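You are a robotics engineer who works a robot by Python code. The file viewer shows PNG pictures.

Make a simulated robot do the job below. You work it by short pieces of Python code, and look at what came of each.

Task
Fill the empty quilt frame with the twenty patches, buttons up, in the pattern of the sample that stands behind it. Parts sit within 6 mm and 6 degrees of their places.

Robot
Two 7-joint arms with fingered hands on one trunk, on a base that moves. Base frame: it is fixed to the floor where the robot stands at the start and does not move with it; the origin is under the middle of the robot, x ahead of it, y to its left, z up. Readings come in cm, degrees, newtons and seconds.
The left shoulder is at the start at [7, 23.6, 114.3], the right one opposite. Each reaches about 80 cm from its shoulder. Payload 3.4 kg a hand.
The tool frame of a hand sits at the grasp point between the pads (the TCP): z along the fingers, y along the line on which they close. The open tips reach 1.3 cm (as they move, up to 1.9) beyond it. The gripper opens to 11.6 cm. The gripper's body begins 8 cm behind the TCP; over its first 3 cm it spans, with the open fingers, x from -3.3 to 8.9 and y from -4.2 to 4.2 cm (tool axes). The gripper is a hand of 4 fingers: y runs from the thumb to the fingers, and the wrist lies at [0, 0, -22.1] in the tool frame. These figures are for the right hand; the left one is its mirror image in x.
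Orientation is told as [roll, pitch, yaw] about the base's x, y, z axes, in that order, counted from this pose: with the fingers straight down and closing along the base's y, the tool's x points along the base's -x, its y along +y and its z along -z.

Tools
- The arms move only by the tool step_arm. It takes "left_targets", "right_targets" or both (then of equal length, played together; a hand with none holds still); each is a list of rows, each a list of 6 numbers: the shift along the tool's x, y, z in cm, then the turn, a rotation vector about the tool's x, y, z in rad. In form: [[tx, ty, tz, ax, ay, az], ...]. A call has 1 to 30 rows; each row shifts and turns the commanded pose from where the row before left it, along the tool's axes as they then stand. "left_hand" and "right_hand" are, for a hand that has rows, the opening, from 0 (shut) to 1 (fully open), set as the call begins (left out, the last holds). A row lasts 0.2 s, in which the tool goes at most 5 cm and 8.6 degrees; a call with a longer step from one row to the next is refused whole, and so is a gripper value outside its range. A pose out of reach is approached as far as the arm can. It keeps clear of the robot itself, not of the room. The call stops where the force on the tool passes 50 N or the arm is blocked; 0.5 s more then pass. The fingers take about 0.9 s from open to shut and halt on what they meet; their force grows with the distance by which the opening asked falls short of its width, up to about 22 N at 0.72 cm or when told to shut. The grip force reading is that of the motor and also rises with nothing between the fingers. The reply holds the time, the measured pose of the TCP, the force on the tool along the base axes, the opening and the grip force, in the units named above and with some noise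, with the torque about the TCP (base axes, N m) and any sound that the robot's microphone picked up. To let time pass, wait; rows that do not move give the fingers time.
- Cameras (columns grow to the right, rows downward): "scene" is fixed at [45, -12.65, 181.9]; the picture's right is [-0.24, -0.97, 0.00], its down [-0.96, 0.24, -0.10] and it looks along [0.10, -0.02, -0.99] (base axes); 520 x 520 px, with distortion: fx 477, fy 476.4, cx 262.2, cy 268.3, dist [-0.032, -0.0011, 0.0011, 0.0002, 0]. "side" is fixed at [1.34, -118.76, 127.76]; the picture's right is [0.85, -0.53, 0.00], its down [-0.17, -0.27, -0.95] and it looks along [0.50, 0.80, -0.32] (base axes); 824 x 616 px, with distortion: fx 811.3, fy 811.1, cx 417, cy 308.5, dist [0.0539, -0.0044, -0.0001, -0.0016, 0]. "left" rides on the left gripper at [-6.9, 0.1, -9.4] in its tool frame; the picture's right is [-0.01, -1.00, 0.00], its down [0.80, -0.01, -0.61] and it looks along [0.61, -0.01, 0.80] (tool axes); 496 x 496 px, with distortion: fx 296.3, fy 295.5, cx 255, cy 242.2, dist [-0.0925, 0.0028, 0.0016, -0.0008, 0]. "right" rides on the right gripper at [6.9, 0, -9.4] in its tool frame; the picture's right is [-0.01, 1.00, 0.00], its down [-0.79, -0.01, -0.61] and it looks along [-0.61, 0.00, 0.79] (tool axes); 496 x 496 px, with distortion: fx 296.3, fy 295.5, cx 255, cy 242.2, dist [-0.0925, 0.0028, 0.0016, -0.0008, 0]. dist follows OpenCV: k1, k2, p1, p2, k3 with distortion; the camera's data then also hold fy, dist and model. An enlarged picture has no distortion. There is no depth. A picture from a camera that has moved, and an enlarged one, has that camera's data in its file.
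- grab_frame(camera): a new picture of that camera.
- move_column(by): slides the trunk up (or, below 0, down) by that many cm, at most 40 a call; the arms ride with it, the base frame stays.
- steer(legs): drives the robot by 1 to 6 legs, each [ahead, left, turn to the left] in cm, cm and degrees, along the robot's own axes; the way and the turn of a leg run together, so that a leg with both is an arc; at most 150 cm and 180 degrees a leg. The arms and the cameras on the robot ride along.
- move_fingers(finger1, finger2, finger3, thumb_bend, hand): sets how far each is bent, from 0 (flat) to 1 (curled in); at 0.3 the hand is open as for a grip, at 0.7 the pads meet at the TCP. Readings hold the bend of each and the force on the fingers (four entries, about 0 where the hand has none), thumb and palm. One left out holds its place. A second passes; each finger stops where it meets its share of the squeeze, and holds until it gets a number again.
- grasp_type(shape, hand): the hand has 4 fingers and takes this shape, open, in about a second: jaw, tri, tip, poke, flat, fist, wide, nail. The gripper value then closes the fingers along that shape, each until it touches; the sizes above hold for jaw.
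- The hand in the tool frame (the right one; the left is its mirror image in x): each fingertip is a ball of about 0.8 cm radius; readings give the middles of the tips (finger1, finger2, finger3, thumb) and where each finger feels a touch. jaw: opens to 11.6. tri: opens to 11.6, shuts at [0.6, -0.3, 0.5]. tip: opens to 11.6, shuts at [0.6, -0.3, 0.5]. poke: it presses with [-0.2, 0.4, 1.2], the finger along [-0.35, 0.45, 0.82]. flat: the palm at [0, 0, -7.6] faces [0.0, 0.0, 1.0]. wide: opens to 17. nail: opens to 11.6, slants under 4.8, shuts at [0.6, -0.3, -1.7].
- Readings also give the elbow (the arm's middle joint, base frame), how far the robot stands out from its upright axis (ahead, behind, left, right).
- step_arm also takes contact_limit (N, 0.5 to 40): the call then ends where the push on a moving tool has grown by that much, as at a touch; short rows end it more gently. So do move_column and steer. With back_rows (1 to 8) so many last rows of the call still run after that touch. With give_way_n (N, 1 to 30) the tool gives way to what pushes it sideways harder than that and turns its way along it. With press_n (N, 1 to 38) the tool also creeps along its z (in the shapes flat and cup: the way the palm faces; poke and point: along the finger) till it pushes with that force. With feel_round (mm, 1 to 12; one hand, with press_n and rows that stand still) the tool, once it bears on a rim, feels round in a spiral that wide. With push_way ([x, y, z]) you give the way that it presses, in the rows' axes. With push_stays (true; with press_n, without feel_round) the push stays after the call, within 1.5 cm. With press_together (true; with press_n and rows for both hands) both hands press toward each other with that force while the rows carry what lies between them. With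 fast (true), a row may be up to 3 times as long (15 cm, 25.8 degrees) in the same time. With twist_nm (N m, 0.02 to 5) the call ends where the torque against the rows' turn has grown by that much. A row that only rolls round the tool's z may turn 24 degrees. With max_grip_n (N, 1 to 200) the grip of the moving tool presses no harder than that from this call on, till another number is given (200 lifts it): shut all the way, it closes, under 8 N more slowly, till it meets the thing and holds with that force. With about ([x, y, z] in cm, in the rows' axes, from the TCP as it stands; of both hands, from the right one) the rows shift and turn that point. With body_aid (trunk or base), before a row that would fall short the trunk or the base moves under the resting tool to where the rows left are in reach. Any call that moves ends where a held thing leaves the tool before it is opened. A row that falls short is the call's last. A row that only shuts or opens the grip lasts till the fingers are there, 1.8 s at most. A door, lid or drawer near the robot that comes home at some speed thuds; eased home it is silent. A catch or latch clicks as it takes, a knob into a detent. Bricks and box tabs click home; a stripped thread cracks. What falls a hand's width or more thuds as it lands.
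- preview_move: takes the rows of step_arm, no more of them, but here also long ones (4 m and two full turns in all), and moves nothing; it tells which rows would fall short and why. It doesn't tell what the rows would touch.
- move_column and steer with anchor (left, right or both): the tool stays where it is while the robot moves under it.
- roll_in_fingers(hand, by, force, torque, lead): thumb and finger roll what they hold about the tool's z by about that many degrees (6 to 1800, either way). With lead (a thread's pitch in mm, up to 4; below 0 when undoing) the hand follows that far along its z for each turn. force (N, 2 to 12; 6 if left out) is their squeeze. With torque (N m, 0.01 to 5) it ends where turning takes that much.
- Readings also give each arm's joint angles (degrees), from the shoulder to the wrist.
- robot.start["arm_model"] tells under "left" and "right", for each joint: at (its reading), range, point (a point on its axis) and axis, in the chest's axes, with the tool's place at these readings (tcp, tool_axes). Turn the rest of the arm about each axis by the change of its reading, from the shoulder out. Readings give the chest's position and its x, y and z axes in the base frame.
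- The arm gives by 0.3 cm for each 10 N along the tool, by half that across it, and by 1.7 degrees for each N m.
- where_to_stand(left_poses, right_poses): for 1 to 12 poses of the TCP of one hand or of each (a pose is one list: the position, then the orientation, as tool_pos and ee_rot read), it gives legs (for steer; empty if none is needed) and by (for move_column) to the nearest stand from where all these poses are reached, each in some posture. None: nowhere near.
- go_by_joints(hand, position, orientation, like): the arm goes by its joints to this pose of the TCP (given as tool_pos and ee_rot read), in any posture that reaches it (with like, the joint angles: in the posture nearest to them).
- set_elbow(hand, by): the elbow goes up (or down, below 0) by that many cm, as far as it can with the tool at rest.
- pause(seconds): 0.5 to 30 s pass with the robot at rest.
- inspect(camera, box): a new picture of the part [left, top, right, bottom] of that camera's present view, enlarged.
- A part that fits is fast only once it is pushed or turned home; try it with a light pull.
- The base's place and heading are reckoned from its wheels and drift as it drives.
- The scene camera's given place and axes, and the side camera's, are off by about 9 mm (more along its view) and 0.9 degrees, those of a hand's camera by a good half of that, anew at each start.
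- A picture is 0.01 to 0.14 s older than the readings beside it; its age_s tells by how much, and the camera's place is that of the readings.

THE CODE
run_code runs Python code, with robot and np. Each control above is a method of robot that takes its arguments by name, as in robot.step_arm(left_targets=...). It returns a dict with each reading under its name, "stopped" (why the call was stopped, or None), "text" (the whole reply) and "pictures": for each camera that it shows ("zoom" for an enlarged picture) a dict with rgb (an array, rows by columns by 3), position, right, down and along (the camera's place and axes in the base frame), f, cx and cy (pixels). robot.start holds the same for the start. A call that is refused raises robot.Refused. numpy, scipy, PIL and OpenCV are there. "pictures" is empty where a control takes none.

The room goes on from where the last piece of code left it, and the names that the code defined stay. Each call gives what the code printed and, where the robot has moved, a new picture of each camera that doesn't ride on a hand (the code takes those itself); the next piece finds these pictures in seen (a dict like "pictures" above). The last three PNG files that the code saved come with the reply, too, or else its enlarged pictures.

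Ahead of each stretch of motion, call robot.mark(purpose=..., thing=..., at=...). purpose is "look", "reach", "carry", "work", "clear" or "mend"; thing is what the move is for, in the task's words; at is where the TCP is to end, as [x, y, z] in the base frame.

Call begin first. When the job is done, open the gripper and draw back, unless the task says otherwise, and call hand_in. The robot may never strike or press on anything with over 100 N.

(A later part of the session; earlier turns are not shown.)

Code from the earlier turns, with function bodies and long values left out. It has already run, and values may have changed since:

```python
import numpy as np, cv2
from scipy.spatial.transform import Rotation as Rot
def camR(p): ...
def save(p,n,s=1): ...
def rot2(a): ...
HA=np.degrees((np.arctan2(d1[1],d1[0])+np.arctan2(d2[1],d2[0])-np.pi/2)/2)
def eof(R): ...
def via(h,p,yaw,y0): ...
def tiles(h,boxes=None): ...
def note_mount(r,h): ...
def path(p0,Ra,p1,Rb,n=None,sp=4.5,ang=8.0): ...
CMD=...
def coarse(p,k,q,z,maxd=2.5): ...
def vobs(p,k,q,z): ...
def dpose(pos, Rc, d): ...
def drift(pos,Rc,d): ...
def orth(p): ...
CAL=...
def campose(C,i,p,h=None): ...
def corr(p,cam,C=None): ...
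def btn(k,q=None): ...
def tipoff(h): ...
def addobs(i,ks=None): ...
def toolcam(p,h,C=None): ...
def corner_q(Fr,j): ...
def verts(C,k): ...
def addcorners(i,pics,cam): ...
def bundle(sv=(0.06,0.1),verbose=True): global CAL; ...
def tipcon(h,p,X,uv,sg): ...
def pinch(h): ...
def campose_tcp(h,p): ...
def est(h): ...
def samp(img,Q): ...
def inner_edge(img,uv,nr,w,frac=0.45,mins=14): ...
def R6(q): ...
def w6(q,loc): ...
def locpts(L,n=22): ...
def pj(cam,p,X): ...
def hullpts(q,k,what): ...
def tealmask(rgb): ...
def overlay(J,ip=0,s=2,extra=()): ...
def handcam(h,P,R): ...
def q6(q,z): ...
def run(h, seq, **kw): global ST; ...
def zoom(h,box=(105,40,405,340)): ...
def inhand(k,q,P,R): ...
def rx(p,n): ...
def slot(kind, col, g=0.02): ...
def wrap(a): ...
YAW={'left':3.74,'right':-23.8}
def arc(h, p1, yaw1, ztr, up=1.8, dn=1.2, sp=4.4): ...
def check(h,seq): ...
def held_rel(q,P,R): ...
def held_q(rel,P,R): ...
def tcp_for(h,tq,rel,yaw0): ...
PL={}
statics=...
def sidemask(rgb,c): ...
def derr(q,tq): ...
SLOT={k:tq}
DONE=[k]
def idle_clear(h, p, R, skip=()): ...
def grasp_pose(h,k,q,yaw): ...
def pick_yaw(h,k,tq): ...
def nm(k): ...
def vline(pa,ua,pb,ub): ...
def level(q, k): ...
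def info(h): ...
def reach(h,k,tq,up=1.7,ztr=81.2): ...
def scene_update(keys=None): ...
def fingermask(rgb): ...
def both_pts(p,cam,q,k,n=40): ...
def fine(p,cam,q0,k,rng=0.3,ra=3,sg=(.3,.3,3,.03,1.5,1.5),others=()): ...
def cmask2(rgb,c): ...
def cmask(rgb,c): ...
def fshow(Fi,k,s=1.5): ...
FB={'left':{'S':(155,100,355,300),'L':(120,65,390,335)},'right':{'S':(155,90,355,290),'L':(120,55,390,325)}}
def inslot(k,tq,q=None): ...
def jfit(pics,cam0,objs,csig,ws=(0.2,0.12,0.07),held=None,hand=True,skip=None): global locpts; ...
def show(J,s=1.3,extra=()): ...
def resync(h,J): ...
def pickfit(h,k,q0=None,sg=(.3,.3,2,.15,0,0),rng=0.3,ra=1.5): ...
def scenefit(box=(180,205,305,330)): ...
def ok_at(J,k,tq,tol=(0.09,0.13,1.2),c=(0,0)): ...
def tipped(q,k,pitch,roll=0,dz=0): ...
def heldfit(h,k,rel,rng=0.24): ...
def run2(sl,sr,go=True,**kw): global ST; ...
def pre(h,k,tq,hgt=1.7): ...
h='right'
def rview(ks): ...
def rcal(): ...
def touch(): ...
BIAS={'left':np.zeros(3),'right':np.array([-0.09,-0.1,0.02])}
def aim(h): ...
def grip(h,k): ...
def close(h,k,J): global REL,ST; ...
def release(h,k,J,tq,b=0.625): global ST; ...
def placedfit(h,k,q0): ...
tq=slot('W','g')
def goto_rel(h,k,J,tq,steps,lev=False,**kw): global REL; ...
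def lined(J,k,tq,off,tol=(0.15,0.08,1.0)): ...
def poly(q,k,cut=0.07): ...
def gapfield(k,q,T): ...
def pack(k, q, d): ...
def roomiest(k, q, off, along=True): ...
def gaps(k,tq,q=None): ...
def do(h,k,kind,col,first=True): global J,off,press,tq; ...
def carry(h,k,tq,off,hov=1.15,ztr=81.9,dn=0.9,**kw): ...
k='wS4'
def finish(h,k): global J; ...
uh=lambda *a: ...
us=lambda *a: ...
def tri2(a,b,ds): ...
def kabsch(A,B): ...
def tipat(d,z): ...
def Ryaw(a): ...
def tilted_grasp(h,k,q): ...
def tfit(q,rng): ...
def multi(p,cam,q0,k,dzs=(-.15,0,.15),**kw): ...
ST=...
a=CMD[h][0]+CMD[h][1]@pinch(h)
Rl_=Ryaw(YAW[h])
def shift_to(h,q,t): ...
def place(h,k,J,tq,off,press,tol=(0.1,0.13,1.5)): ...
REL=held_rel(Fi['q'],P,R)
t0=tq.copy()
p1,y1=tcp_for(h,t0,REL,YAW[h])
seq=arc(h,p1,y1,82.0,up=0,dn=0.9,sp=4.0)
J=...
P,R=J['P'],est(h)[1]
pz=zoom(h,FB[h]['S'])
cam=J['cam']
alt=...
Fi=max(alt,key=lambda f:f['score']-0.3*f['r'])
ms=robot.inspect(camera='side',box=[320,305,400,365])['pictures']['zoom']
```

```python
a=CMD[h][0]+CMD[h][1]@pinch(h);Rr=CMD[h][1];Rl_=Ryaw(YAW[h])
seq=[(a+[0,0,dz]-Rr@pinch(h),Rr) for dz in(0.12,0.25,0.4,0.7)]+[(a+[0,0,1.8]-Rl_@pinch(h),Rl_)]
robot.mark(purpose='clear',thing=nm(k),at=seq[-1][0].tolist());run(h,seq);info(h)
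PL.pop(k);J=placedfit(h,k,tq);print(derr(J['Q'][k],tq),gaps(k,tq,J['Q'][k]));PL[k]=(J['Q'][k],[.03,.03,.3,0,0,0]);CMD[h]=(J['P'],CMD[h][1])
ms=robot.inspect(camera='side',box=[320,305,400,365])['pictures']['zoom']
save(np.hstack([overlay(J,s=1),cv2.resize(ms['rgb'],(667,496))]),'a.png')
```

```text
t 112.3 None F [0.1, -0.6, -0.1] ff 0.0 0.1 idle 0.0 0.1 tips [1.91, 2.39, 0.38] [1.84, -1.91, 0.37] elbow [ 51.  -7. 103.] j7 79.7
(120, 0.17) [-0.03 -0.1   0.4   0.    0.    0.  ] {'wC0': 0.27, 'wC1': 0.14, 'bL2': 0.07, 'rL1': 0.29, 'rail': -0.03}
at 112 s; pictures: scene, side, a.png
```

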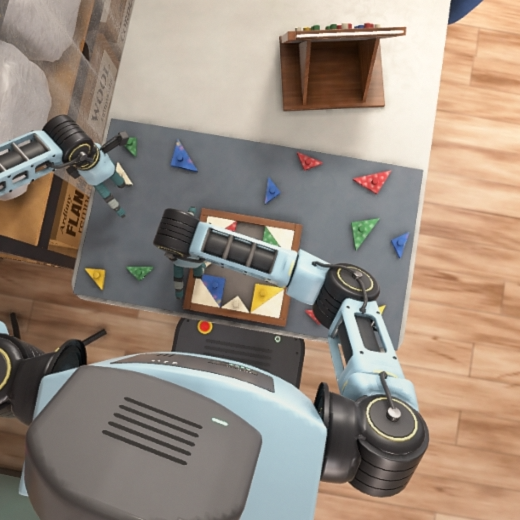

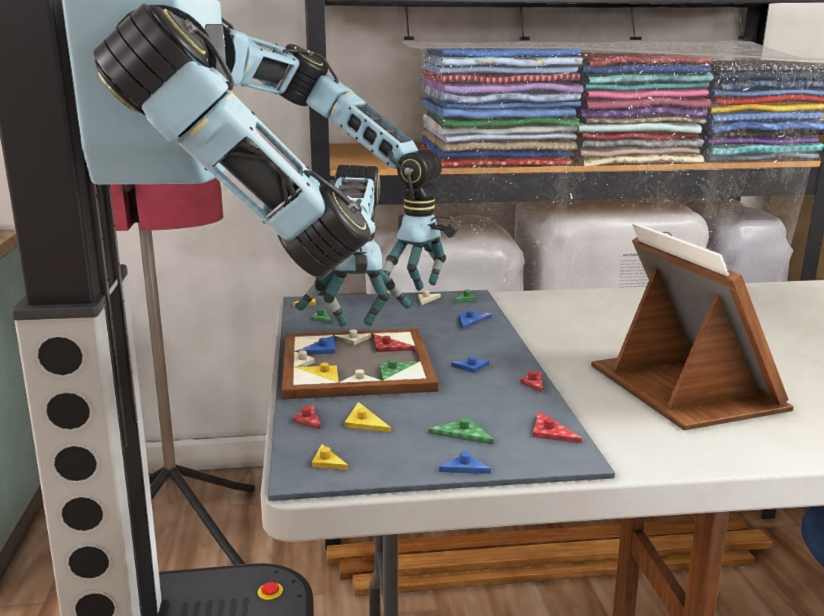

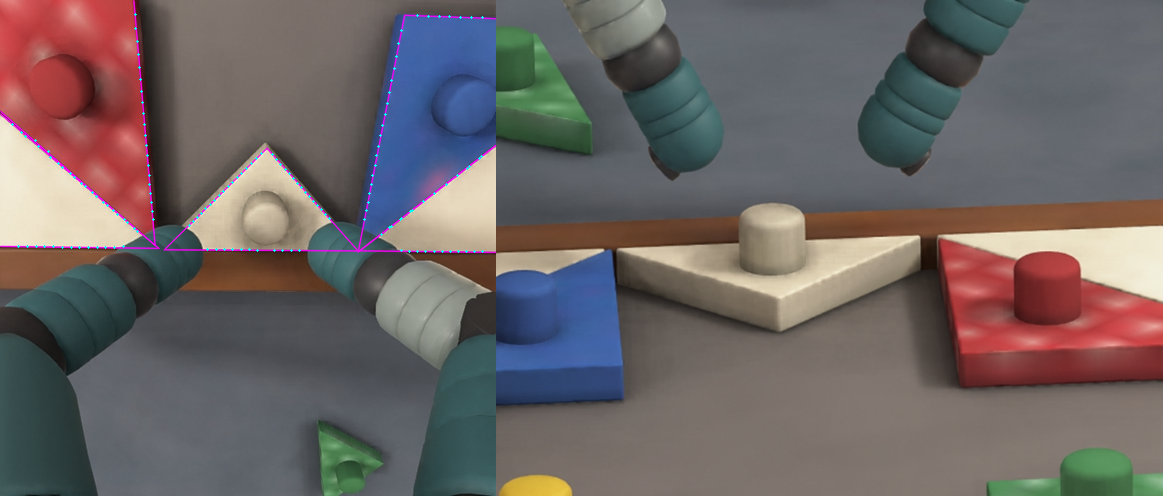

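```python
GZ=1.54;TILT=2.0;CL=(0.69,0.69);GRIP=6
def pick_yaw(h,k,tq):
    a=CAL['P'][k][2];dy=wrap(tq[2]-a);lo,hi=(-125,150) if h=='left' else (15,305);opts=[]
    for d in(dy,dy-360*np.sign(dy)):
      for n in range(-4,5):
        y=a+180*n
        if lo<=y-HA<=hi and lo<=y+d-HA<=hi and abs(d)<195:
            hyp=(n%2==0)==(h=='right');opts.append((abs(y-YAW[h])+abs(d)-(HYPB if hyp else 0),y,d))
    return min(opts)[1:]
HYPB=60
def tcp_for(h,tq,rel,yaw0):
    dy=held_q(rel,np.zeros(3),Ryaw(yaw0))[2];d=wrap(tq[2]-dy)
    if abs(d)>160 and np.sign(d)!=np.sign(TURN): d-=360*np.sign(d)
    y=yaw0+d;return np.r_[tq[:2],tq[3]]-Ryaw(y)@rel[0],y
def reach(h,k,tq,up=1.7,ztr=81.2):
    global TURN
    y,TURN=pick_yaw(h,k,tq);pg,Rg=grasp_pose(h,k,q6(CAL['P'][k],CAL['z']),y);c=idle_clear(h,pg,Rg,[k]);print(k,'yaw',round(y-HA),'turn',round(TURN),'idle room',c)
    seq=arc(h,pg+[0,0,1.7],y,ztr,up=up,dn=0)
    if c<0.1 or not check(h,seq): return False
    robot.mark(purpose='reach',thing=nm(k),at=pg.tolist());run(h,seq);YAW[h]=y;return ST['stopped'] is None
def grip(h,k):
    J=pickfit(h,k,rng=0.4);qq=J['Q'][k];print('seen',qq[:4]-q6(CAL['P'][k],CAL['z'])[:4],J['N'][1:])
    if J['Fi']['score']<0.45 or J['Fi']['r']>0.6 or abs(qq[3]-CAL['z'])>0.3: save(fshow(J['Fi'],k),'a.png');return None
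    CMD[h]=(J['P'],CMD[h][1]);pn=aim(h);pg=np.r_[btn(k,qq),qq[3]]-J['R']@pn
    run(h,[(pg+[0,0,0.6],CMD[h][1]),(pg,CMD[h][1])],max_grip_n=GRIP)
    for it in range(2):
        P,R=est(h);q0=qq.copy();q0[[0,1,3]]+=P-CMD[h][0]
        J=pickfit(h,k,q0,(.3,.3,1,.06,0,0),rng=0.24);ih=inhand(k,J['Q'][k],J['P'],J['R']);e=ih[:3]-pn;print('down',e,J['N'][1:])
        if it==0 and J['Fi']['r']<0.3 and (abs(e[0])>0.1 or e[2]>0.08 or abs(e[1])>0.2) and np.abs(e).max()<0.4:
            run(h,[(CMD[h][0]+J['R']@e,CMD[h][1])]);pg=CMD[h][0];qq=qq.copy();qq[[0,1,3]]=J['Q'][k][[0,1,3]]-P+pg-J['R']@e
        else: break
    if max(ST[h+'_finger forces'])>1.0 or abs(e[0])>0.12 or abs(e[1])>0.25 or e[2]>0.09 or e[2]<-0.13 or J['Fi']['r']>0.4: info(h);save(fshow(J['Fi'],k),'a.png');globals()['JG']=J;return None
    return close(h,k,J)
def close(h,k,J):
    global ST,REL
    rel=held_rel(J['Q'][k],J['P'],J['R'])
    ST=robot.move_fingers(finger1=CL[0],thumb_bend=CL[1],hand=h);info(h);touch()
    P,R=est(h);J=pickfit(h,k,held_q(rel,P,R),(.3,.3,3,.02,.3,.3),ra=3);ih=inhand(k,J['Q'][k],J['P'],J['R']);print('held',ih,J['N'][1:])
    qh=J['Q'][k].copy();qh[4:]=0;REL=held_rel(qh,J['P'],J['R']);globals()['JG']=J
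    f=ST[h+'_finger forces'];T=np.array(ST[h+'_fingertips'])
    if min(f[0],f[4])<(0.9 if k[1]=='L' else 0.55) or T[0,1]-T[3,1]>3.0 or abs(ih[0]-BIAS[h][0]-(T[0,0]+T[3,0])/2)>0.2: save(fshow(J['Fi'],k),'a.png');return None
    return J
def heldfit(h,k,rel,rng=0.24):
    P,R=est(h);pics=[zoom(h),zoom(h,(0,0,300,300)),zoom(h,(196,0,496,300))];pz=zoom(h,FB[h][k[1]]);cam=handcam(h,P,R);q0=held_q(rel,P,R)
    hyp=abs(wrap(q0[2]-YAW[h]))>90 if h=='left' else abs(wrap(q0[2]-YAW[h]))<90
    sg=(.3,.3,3,.08,3,3) if hyp else (.3,.3,3,.03,2,2)
    Fi=fine(pz,cam,q0,k,rng=rng,sg=sg)
    if Fi['r']>0.2 or Fi['score']<0.6:
        alt=[Fi]+[fine(pz,cam,tipped(q0,k,pt,ro)+[0,0,da,0,0,0],k,rng=0.4,sg=sg) for pt,ro,da in[(0,0,0),(-5,0,0),(5,0,0),(0,0,5),(0,0,-5),(0,5,0),(0,-5,0)]];Fi=max(alt,key=lambda f:f['score']-0.3*f['r'])
    rel2=held_rel(Fi['q'],P,R);P2,R2=P,R
    for ws in((.3,.2),(.12,.07)):
        o=statics();o[k]=(held_q(rel2,P2,R2),[0]*6)
        J=jfit(pics,handcam(h,P2,R2),o,(.2,.2,.12,.12,.12,.35),ws=ws,held=k,skip=k)
        Rw=Rot.from_rotvec(np.radians(J['dcam'][3:])).as_matrix();c0=handcam(h,P2,R2)[0];P2=c0+J['dcam'][:3]+Rw@(P2-c0);R2=Rw@R2
    J['Q'][k]=held_q(rel2,P2,R2);J['P'],J['R']=P2,R2;J['d']=np.r_[P2-P,np.degrees(Rot.from_matrix(R2@R.T).as_rotvec())];J['Fi']=Fi;J['rel']=rel2
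    print('fine',inhand(k,Fi['q'],P,R),Fi['r'],Fi['score'],end='')
    return J
def handroll(J,k):
    # slope of the pinch axis once the patch is level
    return np.degrees(np.arcsin(abs((R6(J['Q'][k]).T@J['R'])[2,1])))
def place(h,k,J,tq,off,press,tol=(0.1,0.13,1.5)):
    e=derr(J['Q'][k],tq)
    if J['Fi']['score']<0.5 or J['Fi']['r']>0.4: print('poor fit');return J,False
    if np.abs(e[4:]).max()>3.5 or abs(e[2])>4 or np.abs(e[:2]-off).max()>0.45:
        J=goto_rel(h,k,J,tq,[(*off,0.98)]);e=derr(J['Q'][k],tq)
        if not lined(J,k,tq,off,(0.2,0.2,2)): return J,False
    zt=min(0.42,0.22+max(0,np.radians(handroll(J,k))*2.0-0.07))
    J=goto_rel(h,k,J,tq,([(*off,1.0)] if e[3]>1.05 or np.abs(e[:2]-off).max()>0.08 else [])+[(*off,0.75),(*off,zt),(*press,zt)],contact_limit=3.5)
    e=derr(J['Q'][k],tq)
    if abs(e[0])<tol[0] and abs(e[1])<tol[1] and abs(e[2])<tol[2] and e[3]<zt+0.15 and ST['stopped'] is None:
        J=release(h,k,J,tq);return J,max(ST[h+'_finger forces'])<0.25
    return J,False
def scenefit(box=(180,205,305,330)):
    p=robot.inspect(camera='scene',box=list(box))['pictures']['zoom'];pc_=corr(p,'scene');o={'wC%d'%j:(q6(corner_q(CAL['F'],j),CAL['F'][5]),[0]*6) for j in range(4)}
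    for kk in PL: o[kk]=(PL[kk][0],[.1,.1,1.5,0,0,0])
    J=jfit([p],(pc_['position'],camR(pc_)),o,(.1,.1,1e-3,1e-3,1e-3,.1),ws=(.15,.09,.07),hand=False)
    print('scene',J['dcam'][[0,1,5]],'; '.join('%s %s %s'%(kk,derr(J['Q'][kk],SLOT[kk])[:3].round(2).tolist(),J['N'].get(kk,(0,))[0]) for kk in PL if kk==DONE[-1] or np.abs((J['Q'][kk]-PL[kk][0])[:3]*[1,1,.05]).max()>0.04));return J
def do(h,k,kind,col,first=True,up=1.7):
    global tq,J,off,press
    tq=slot(kind,col);J=None
    if first and not reach(h,k,tq,up=up): return False
    scene_update()
    if kind=='W': off=roomiest(k,tq,(0.4,0),(0,1));tq[:2]+=rot2(tq[2])@[-0.02,off[1]];off=(0.4,0);press=(-0.08,0)
    if kind=='C': tq=pack(k,tq,(-1.3,-1));off=(0.25,0.7);press=(-0.05,-0.06);print(gaps(k,tq,tq+np.r_[rot2(tq[2])@off,0,0,0,0]))
    if kind=='B': tq=pack(k,tq,np.array([-1.2,1])@rot2(-135));off=roomiest(k,tq,(0.3,0.62),np.array([1,0])@rot2(-135));press=(-0.01,-0.09)
    J=grip(h,k)
    if not J: return False
    return finish(h,k)
k='yS2';print(do(h,k,'C','y',up=0))
```

```text
yS2 yaw 28 turn 152 idle room 1.67
scene [ 0.01 -0.    0.02] rL1 [0.0, 0.1, -0.66] 66; wS4 [-0.03, -0.1, 0.4] 66
packed [ 0.08 -0.09] -0.01
{'yL1': 0.25, 'wS3': 0.31}
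seen [ 0.02 -0.09  0.29 -0.14] (0.16, 0.86)
down [-0.02  0.01  0.08] (0.12, 0.81)
t 117.8 None F [0.5, 0.9, 0.6] ff 0.5 0.4 idle 0.0 0.0 tips [1.96, 1.89, 0.66] [1.82, -0.96, 0.45] elbow [ 36. -37. 117.] j7 115.1
['right_touch: [[1.9, 1.08, 0.42], -, -, [1.89, -0.24, 0.47]]']
held [ 1.87  0.38  1.63  2.24 -0.06 -1.49] (0.13, 0.68)
False
at 118 s; pictures: scene, side, a.png
```

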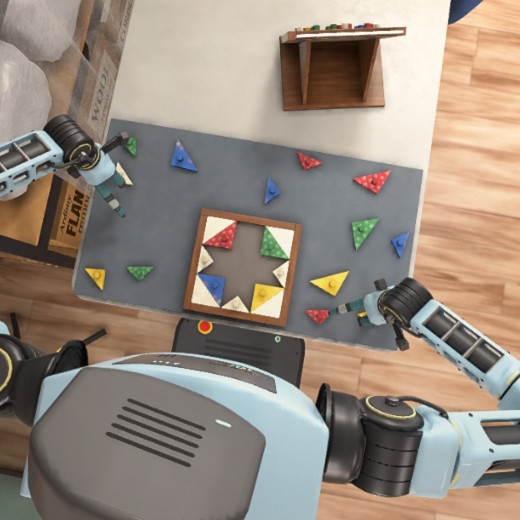

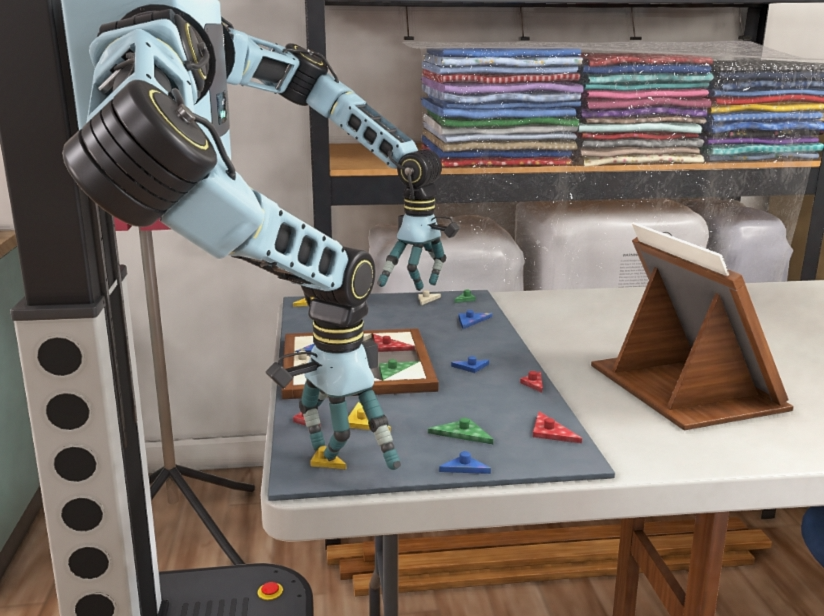

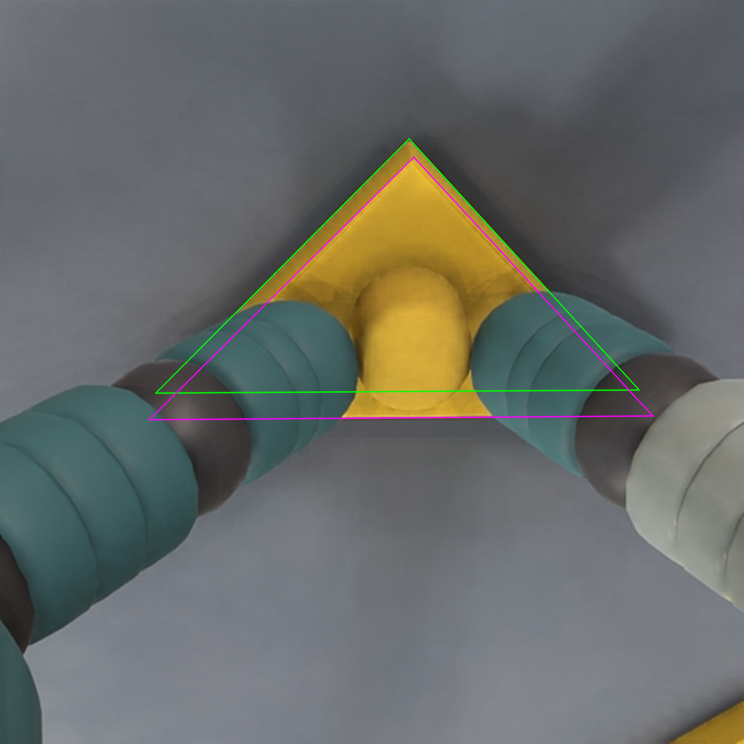

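```python
def aim(h):
    pn=pinch(h).copy();pn[1]=-0.04;pn[2]=GZ;return pn+BIAS[h]
GZ=1.52
run(h,[(CMD[h][0]+JG['R']@[0,0.15,0.1],CMD[h][1])]);info(h)
P,R=est(h);q0=JG['Q'][k].copy();q0[[0,1,3]]+=P-JG['P']-JG['R']@[0,0,0.1];J=pickfit(h,k,q0,(.3,.3,2,.06,0,0),rng=0.24);print(inhand(k,J['Q'][k],J['P'],J['R']),J['N'][1:])
J=close(h,k,J)
if J and inhand(k,J['Q'][k],J['P'],J['R'])[2]<1.6: print(finish(h,k))
```

```text
t 118.5 None F [-0.9, -1.0, 1.4] ff 0.8 1.3 idle 0.0 0.0 tips [1.97, 1.76, 0.53] [1.98, -0.99, 0.38] elbow [ 36. -37. 117.] j7 115.4
[ 1.93  0.29  1.57  2.23 -0.02 -2.26] (0.15, 0.64)
t 119.4 None F [-0.1, -0.4, 0.0] ff 1.7 1.7 idle 0.0 0.0 tips [1.97, 1.73, 0.59] [1.89, -0.95, 0.45] elbow [ 36. -37. 117.] j7 115.4
['right_touch: [[1.97, 1.09, 0.65], -, -, [1.98, -0.32, 0.39]]']
held [ 1.92  0.28  1.56  2.21  0.16 -2.64] (0.22, 0.69)
t 124.8 None F [-0.3, 0.6, -0.1] ff 1.8 1.6 idle 0.0 0.0 tips [1.97, 1.73, 0.59] [1.89, -0.95, 0.45] elbow [ 50. -22. 105.] j7 -3.2
fine [ 1.97  0.22  1.55  4.78 -1.46 -5.61] 0.19 0.63 cam [ 0.15  0.05 -0.04 -0.1  -0.05  0.07] 591 err [ 0.38  0.77 -3.12  1.53  2.65 -2.05]
None F [0.6, 0.1, 0.4] 1.5 2.0 fine [ 1.96  0.21  1.55  5.78 -0.24 -5.23] 0.15 0.7 err [ 0.04 -0.03  0.48  0.3   1.3   1.31] {'wC2': 0.22, 'yL1': 0.06, 'wS3': -0.08, 'rail': 0.01}
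t 127.3 None F [0.2, 0.3, 0.7] ff 0.1 0.1 idle 0.0 0.0 tips [1.82, 2.33, 0.57] [1.74, -1.87, 0.39] elbow [ 50. -22. 105.] j7 -7.0
(99, 0.24) placed [ 0.03  0.01 -0.14]
True
at 127 s; pictures: scene, side, a.png
```

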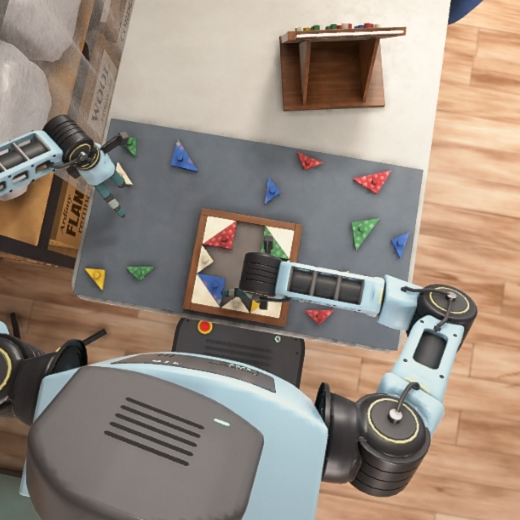

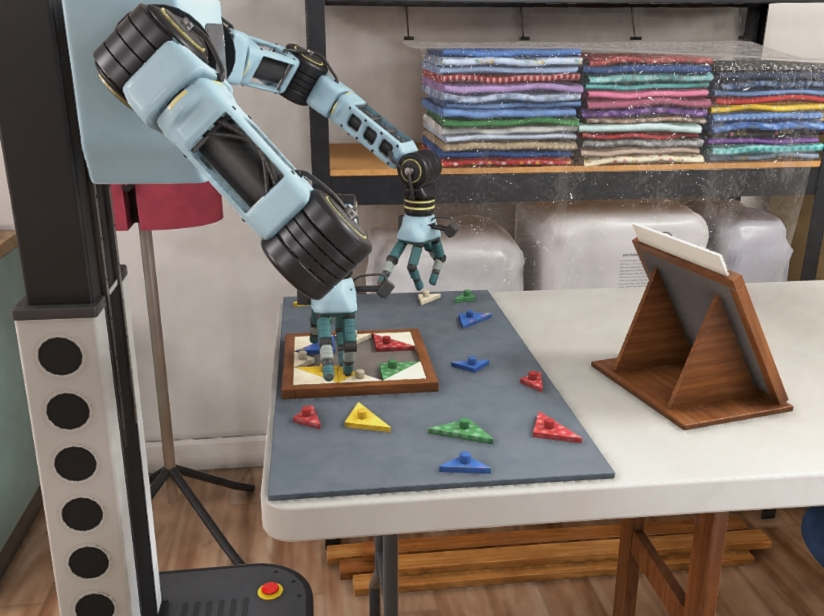

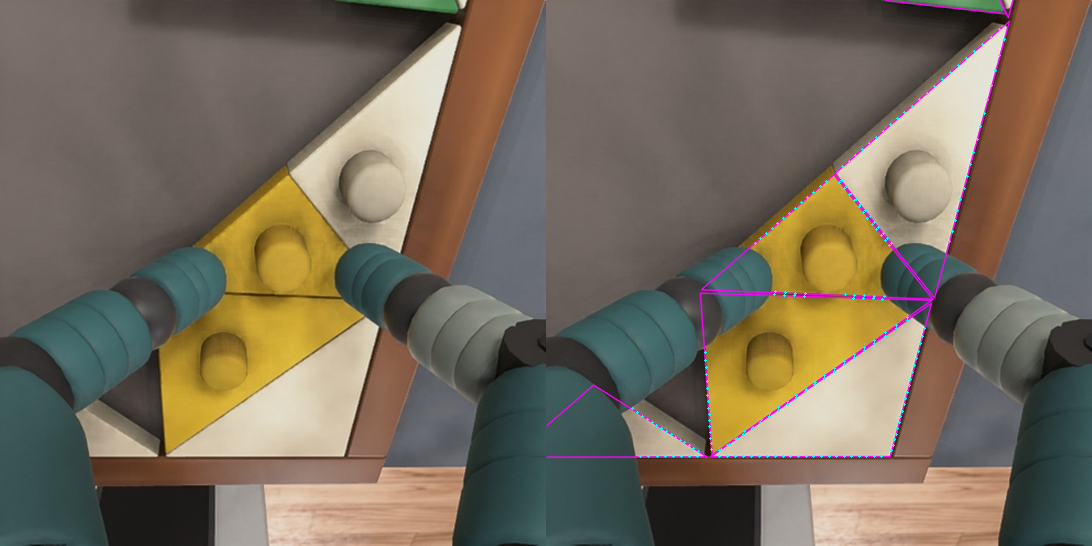

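```python
import inspect as _i
def grip(h,k):
    J=pickfit(h,k,sg=(.3,.3,2,.1,0,0),rng=0.4);qq=J['Q'][k];print('seen',qq[:4]-q6(CAL['P'][k],CAL['z'])[:4],J['N'][1:])
    if J['Fi']['score']<0.45 or J['Fi']['r']>0.6 or abs(qq[3]-CAL['z'])>0.3: save(fshow(J['Fi'],k),'a.png');return None
    CMD[h]=(J['P'],CMD[h][1]);pn=aim(h);pg=np.r_[btn(k,qq),qq[3]]-J['R']@pn
    run(h,[(pg+[0,0,0.6],CMD[h][1]),(pg,CMD[h][1])],max_grip_n=GRIP);rel=held_rel(qq,pg,J['R'])
    for it in range(2):
        P,R=est(h);J=pickfit(h,k,held_q(rel,P,R),(.3,.3,1,.06,0,0),rng=0.24);ih=inhand(k,J['Q'][k],J['P'],J['R']);e=ih[:3]-pn;print('down',e,J['N'][1:])
        if it==0 and J['Fi']['r']<0.3 and (abs(e[0])>0.1 or e[2]>0.06 or abs(e[1])>0.2) and np.abs(e).max()<0.4:
            run(h,[(CMD[h][0]+J['R']@e,CMD[h][1])]);rel=held_rel(J['Q'][k],J['P']+J['R']@e,J['R'])
        else: break
    if max(ST[h+'_finger forces'])>1.0 or abs(e[0])>0.12 or abs(e[1])>0.25 or e[2]>0.07 or e[2]<-0.13 or J['Fi']['r']>0.4: info(h);save(fshow(J['Fi'],k),'a.png');globals()['JG']=J;return None
    J=close(h,k,J);f=ST[h+'_finger forces']
    return J
k='bS2';print(do(h,k,'C','b'))
```

```text
bS2 yaw 79 turn 190 idle room 4.87
scene [ 0.01 -0.    0.02] wS3 [-0.08, 0.02, 0.02] 66; yS2 [0.04, -0.05, -0.13] 66
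packed [-0.08 -0.15] -0.01
{'bL2': 0.27, 'wS2': 0.41}
seen [-0.1  -0.07  0.07 -0.02] (0.08, 0.71)
down [-0.04 -0.06  0.05] (0.15, 0.65)
t 133.3 None F [0.7, -0.4, -0.6] ff 2.9 3.2 idle 0.0 0.0 tips [1.87, 1.66, 0.61] [1.83, -0.89, 0.35] elbow [ 44. -33. 111.] j7 44.0
['right_touch: [[2.01, 1.14, 0.7], -, -, [1.89, -0.31, 0.63]]']
held [ 1.8   0.27  1.59 -2.24 -0.15 -0.91] (0.12, 0.5)
t 139.3 None F [-0.1, 0.2, 0.3] ff 1.8 1.6 idle 0.1 0.0 tips [1.9, 1.82, 0.62] [2.01, -0.92, 0.45] elbow [ 54. -17. 107.] j7 -76.4
fine [ 1.92  0.35  1.62 -0.99  0.2  -9.87] 0.08 0.41 cam [ 0.03  0.07  0.01 -0.05 -0.12  0.  ] 722 err [-0.12  0.77 -8.88  1.16  0.79  0.38]
poor fit
False
at 139 s; pictures: scene, side, a.png
```

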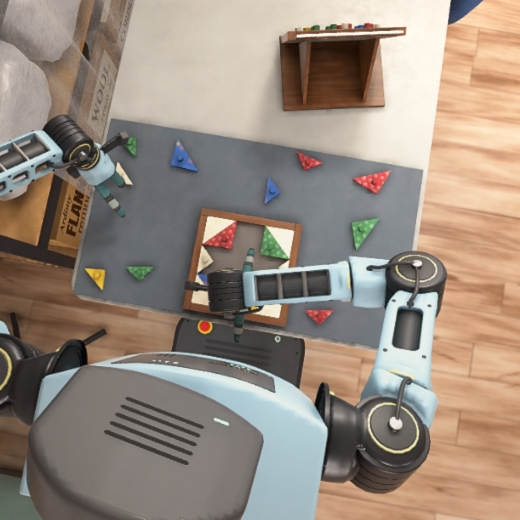

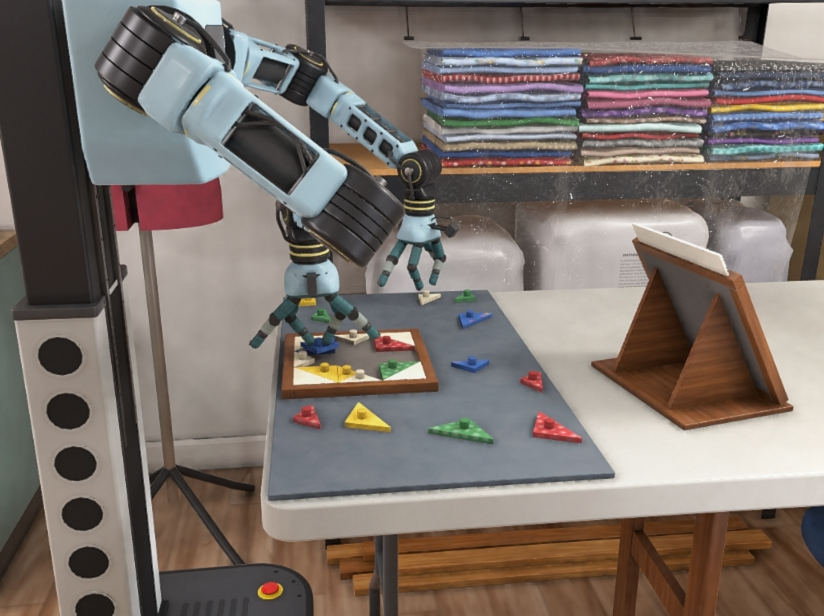

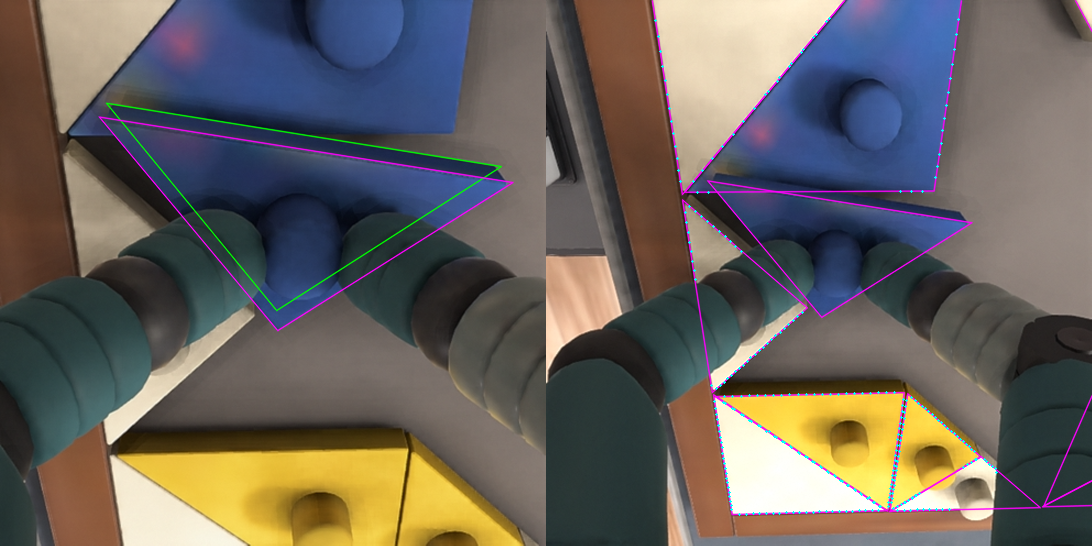

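```python
def goodfit(Fi): return Fi['r']<0.22 and sum(Fi['n'])>45 or (Fi['score']>0.5 and Fi['r']<0.4)
def place(h,k,J,tq,off,press,tol=(0.1,0.13,1.5)):
    e=derr(J['Q'][k],tq)
    if not goodfit(J['Fi']): print('poor fit');return J,False
    if np.abs(e[4:]).max()>3.5 or abs(e[2])>4 or np.abs(e[:2]-off).max()>0.45:
        J=goto_rel(h,k,J,tq,[(*off,0.98)]);e=derr(J['Q'][k],tq)
        if not lined(J,k,tq,off,(0.2,0.2,2.5)) or not goodfit(J['Fi']): return J,False
    zt=min(0.42,0.22+max(0,np.radians(handroll(J,k))*2.0-0.07))
    J=goto_rel(h,k,J,tq,([(*off,1.0)] if e[3]>1.05 or np.abs(e[:2]-off).max()>0.08 else [])+[(*off,0.75),(*off,zt),(*press,zt)],contact_limit=3.5)
    e=derr(J['Q'][k],tq)
    if abs(e[0])<tol[0] and abs(e[1])<tol[1] and abs(e[2])<tol[2] and e[3]<zt+0.15 and ST['stopped'] is None:
        J=release(h,k,J,tq);return J,max(ST[h+'_finger forces'])<0.25
    return J,False
def goto_rel(h,k,J,tq,steps,lev=False,**kw):
    global REL
    REL=J['rel'];q=level(J['Q'][k],k) if lev else J['Q'][k];seq=[]
    for s_ in steps:
        t=tq.copy();t[:2]+=rot2(tq[2])@np.array(s_[:2]);t[3]+=s_[2];p,R_,dy=shift_to(h,q,t)
        seq+=path(*(seq[-1] if seq else CMD[h]),p,R_,sp=3,ang=7)
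    run(h,seq,**kw);YAW[h]+=dy;f=ST[h+'_finger forces'];print(ST['stopped'],'F',ST[h+'_ft_force'],f[0],f[4],end=' ')
    J=heldfit(h,k,REL,0.16);print(' err',derr(J['Q'][k],tq),gaps(k,tq,J['Q'][k]));CMD[h]=(J['P'],CMD[h][1])
    if ST['stopped']: resync(h,J)
    return J
J,ok=place(h,k,J,tq,off,press);show(J,1.1);print(ok)
```

```text
None F [0.8, -0.2, 0.8] 1.7 1.7 fine [ 1.92  0.34  1.63 -0.66  0.36 -9.92] 0.12 0.58 err [ 0.19  0.77 -0.2   0.91  0.62  0.4 ] {'bL2': 0.19, 'wS2': 0.5}
None F [1.7, -1.1, 0.5] 1.9 0.2 fine [ 1.81  0.32  1.63  2.07 -1.66 -8.56] 0.28 0.59 err [ 0.08  0.01  1.29  0.31  2.76 -1.67] {'wC1': 0.14, 'bL2': 0.03, 'wS2': -0.02, 'rail': -0.02}
t 143.2 None F [-0.7, -2.0, -0.5] ff 0.0 0.1 idle 0.1 0.0 tips [1.95, 2.1, 0.48] [1.79, -1.97, 0.49] elbow [ 55. -16. 107.] j7 -84.6
(84, 0.36) placed [0.07 0.05 0.16]
True
at 143 s; pictures: scene, side, a.png
```

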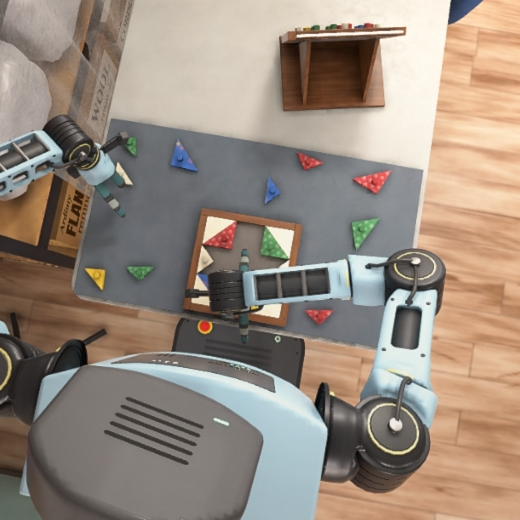

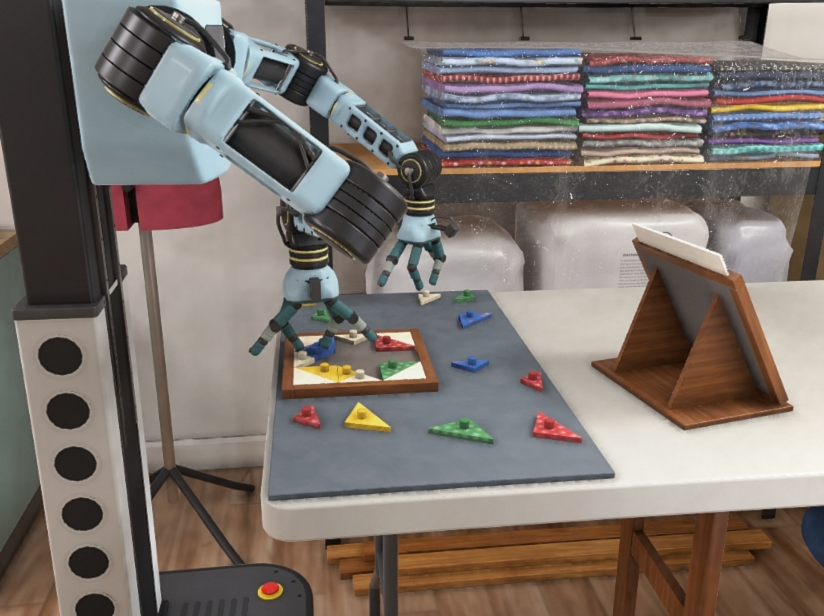

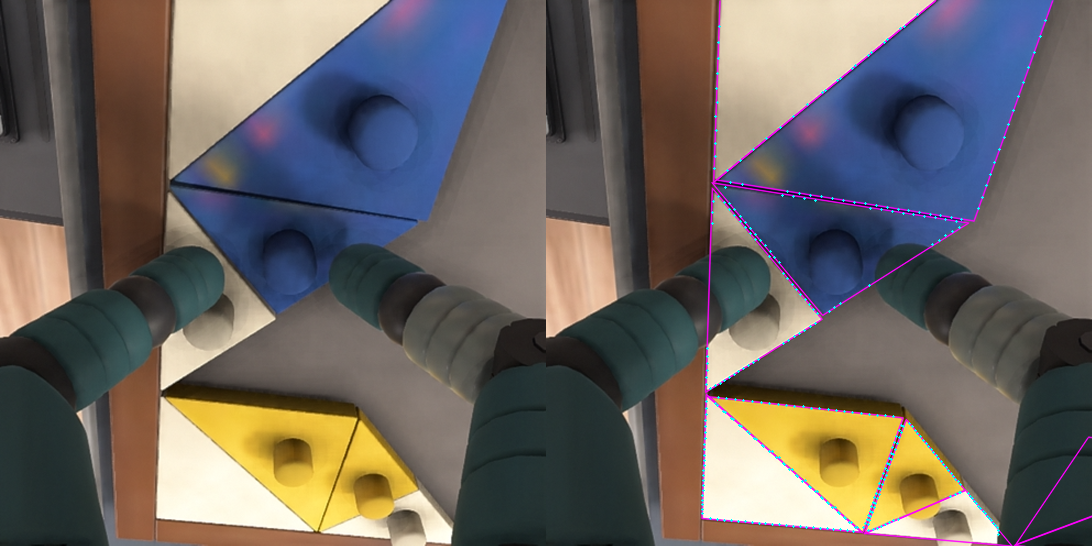

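```python
k='rS1';print(do(h,k,'C','r'))
```

```text
rS1 yaw 166 turn 13 idle room 5.73
scene [ 0.01 -0.01  0.02] bS2 [0.1, -0.03, 0.41] 59
packed [-0.07 -0.14] -0.0
{'rL1': 0.25, 'wS4': 0.42}
seen [-0.12 -0.02  0.04  0.01] (0.09, 0.79)
down [-0.01  0.11  0.08] (0.18, 0.7)
down [-0.02  0.13  0.05] (0.24, 0.72)
t 148.5 None F [0.5, 0.2, 3.9] ff 0.0 3.7 idle 0.0 0.0 tips [1.97, 2.1, 0.34] [1.93, -1.9, 0.51] elbow [ 57. -13. 109.] j7 -36.0
False
at 149 s; pictures: scene, side, a.png
```

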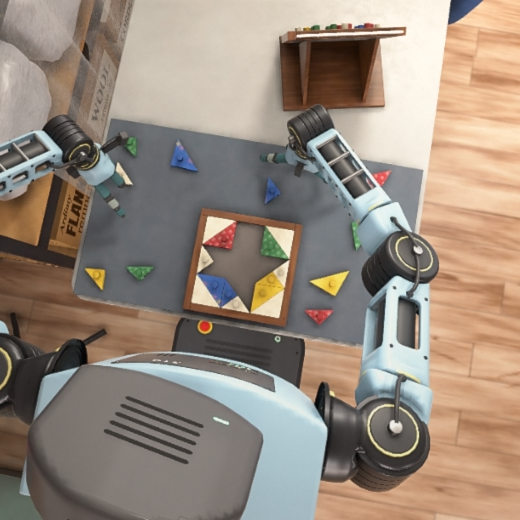

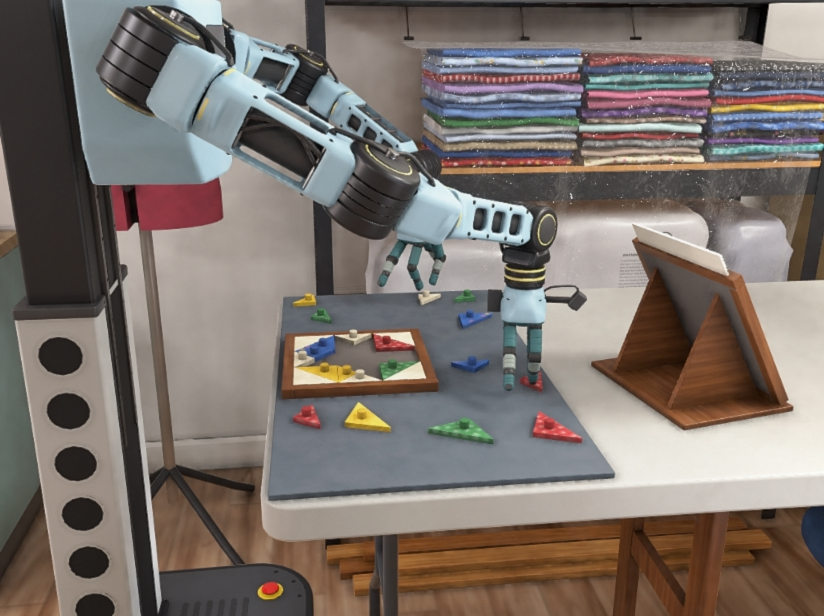

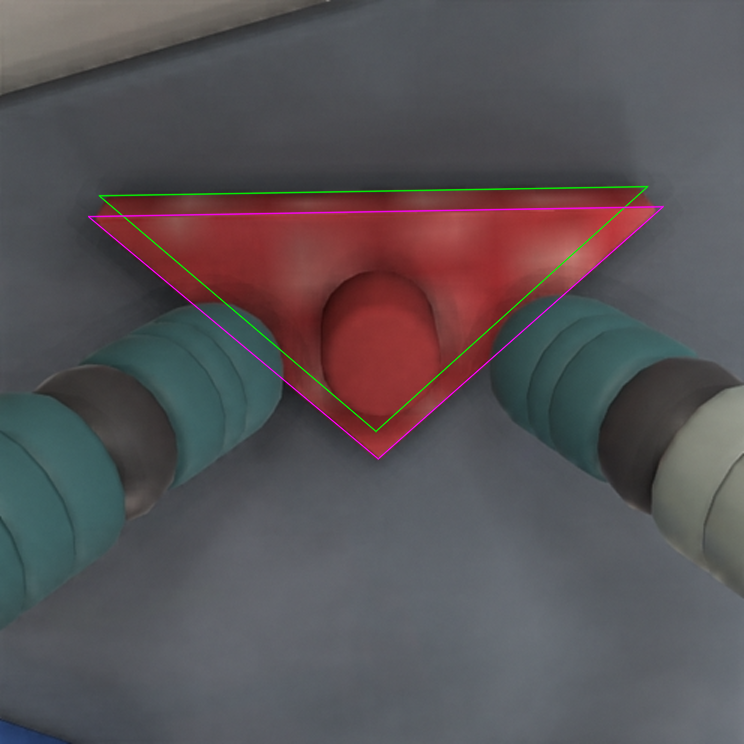

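```python
TILT=1.2
def aim(h):
    T=np.array(ST[h+'_fingertips']);pn=pinch(h).copy();pn[1]=-0.04;pn[2]=np.clip(max(T[3,2]+1.03,T[0,2]+0.97),1.51,1.58);return pn+BIAS[h]
run(h,[(CMD[h][0]+[0,0,0.12],CMD[h][1])]);info(h)
P,R=est(h);J=pickfit(h,k,held_q(held_rel(JG['Q'][k],JG['P'],JG['R']),P,R),(.3,.3,2,.06,0,0),rng=0.24);print(inhand(k,J['Q'][k],J['P'],J['R']),J['N'][1:])
J=close(h,k,J)
if J and inhand(k,J['Q'][k],J['P'],J['R'])[2]<1.63: print(finish(h,k))
```

```text
t 149.6 None F [1.1, 0.0, 0.9] ff 0.1 1.0 idle 0.0 0.1 tips [1.97, 2.1, 0.34] [1.94, -2.12, 0.51] elbow [ 57. -13. 109.] j7 -35.9
[ 1.85 -0.05  1.55 -1.81  0.19 -0.76] (0.68, 0.72)
t 150.9 None F [-0.3, 0.1, 4.3] ff 0.4 4.1 idle 0.0 0.0 tips [1.81, 1.48, 0.46] [1.91, -1.72, 0.55] elbow [ 57. -13. 109.] j7 -35.9
['right_touch: [[2.04, 0.8, 0.53], -, -, [2.32, -2.02, 1.49]]']
held [ 1.95  0.02  1.61 -1.87  0.19 -0.28] (0.66, 0.69)
at 151 s; pictures: scene, side, a.png
```

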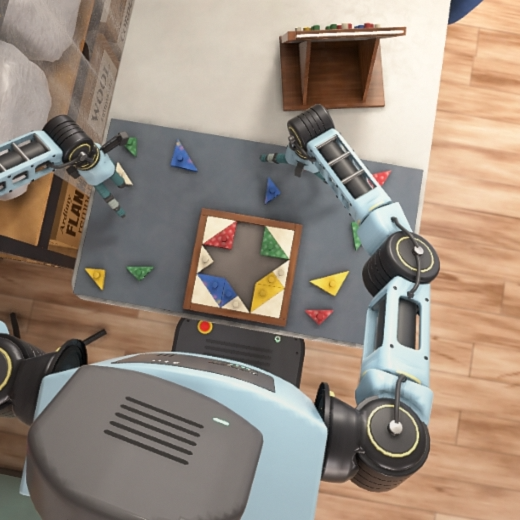

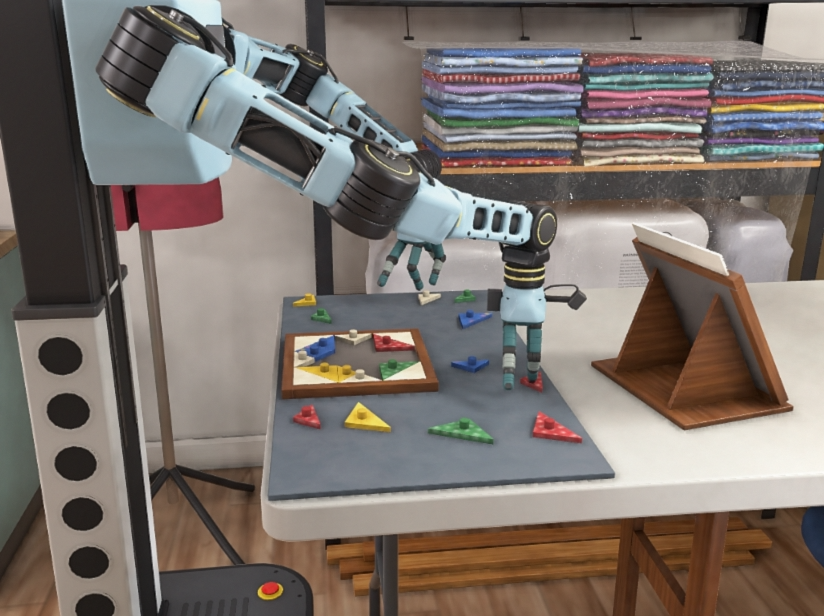

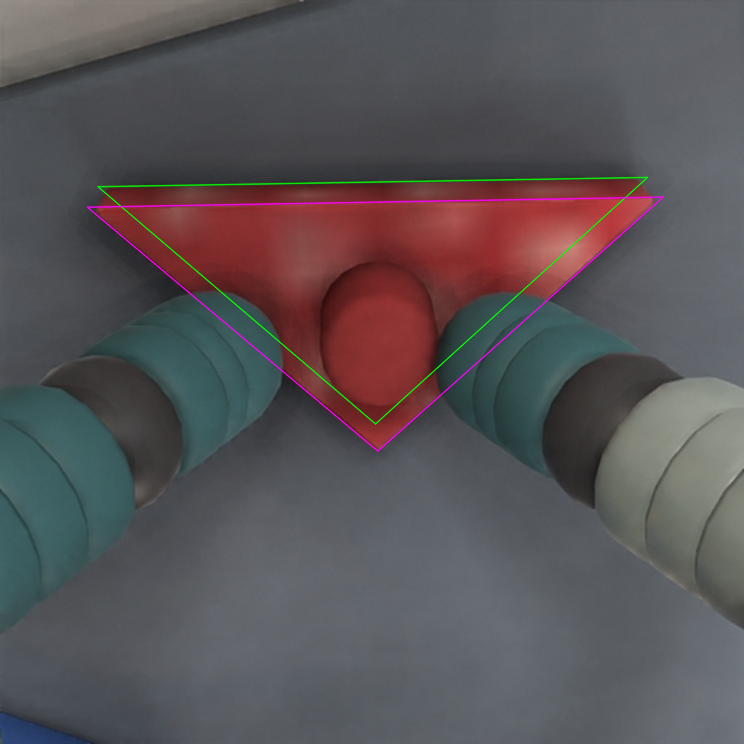

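```python
robot.mark(purpose='mend',thing=nm(k),at=CMD[h][0].tolist())
f1=np.array([1.9,1.45,0.5]);c=CMD[h][0]+CMD[h][1]@f1+[0,0,0.09];Rn=CMD[h][1]@Rot.from_euler('x',2.0,degrees=True).as_matrix()
run(h,[(c-Rn@f1,Rn)]);info(h);touch()
P,R=est(h);q0=JG['Q'][k].copy();q0[[0,1,3]]+=P-JG['P'];J=pickfit(h,k,q0,(.3,.3,2,.08,0.3,0.3),rng=0.24);print(inhand(k,J['Q'][k],J['P'],J['R']),J['N'][1:])
J=close(h,k,J)
if J and inhand(k,J['Q'][k],J['P'],J['R'])[2]<1.63: print(finish(h,k))
```

```text
t 151.9 stopped in row 1 (right hand): the held thing left the tool; the commanded pose is now the measured one F [0.7, 0.6, -0.1] ff 0.3 0.3 idle 0.0 0.0 tips [1.99, 1.09, 0.5] [1.91, -1.72, 0.55] elbow [ 57. -14. 109.] j7 -36.0
['right_touch: [[2.05, 0.31, 0.49], -, -, -]']
[ 1.95 -0.37  1.7  -0.36  0.44 -0.29] (0.11, 0.5)
t 152.9 None F [-0.1, 0.7, 1.4] ff 3.7 4.1 idle 0.0 0.0 tips [1.94, 1.13, 0.58] [1.86, -1.3, 0.52] elbow [ 57. -14. 109.] j7 -36.0
['right_touch: [[1.94, 0.64, 0.54], -, -, [1.94, -0.72, 0.61]]']
held [ 1.97 -0.16  1.69 -0.37  1.14  1.54] (0.64, 0.68)
at 153 s; pictures: scene, side, 705_zoom.png, 709_zoom.png
```

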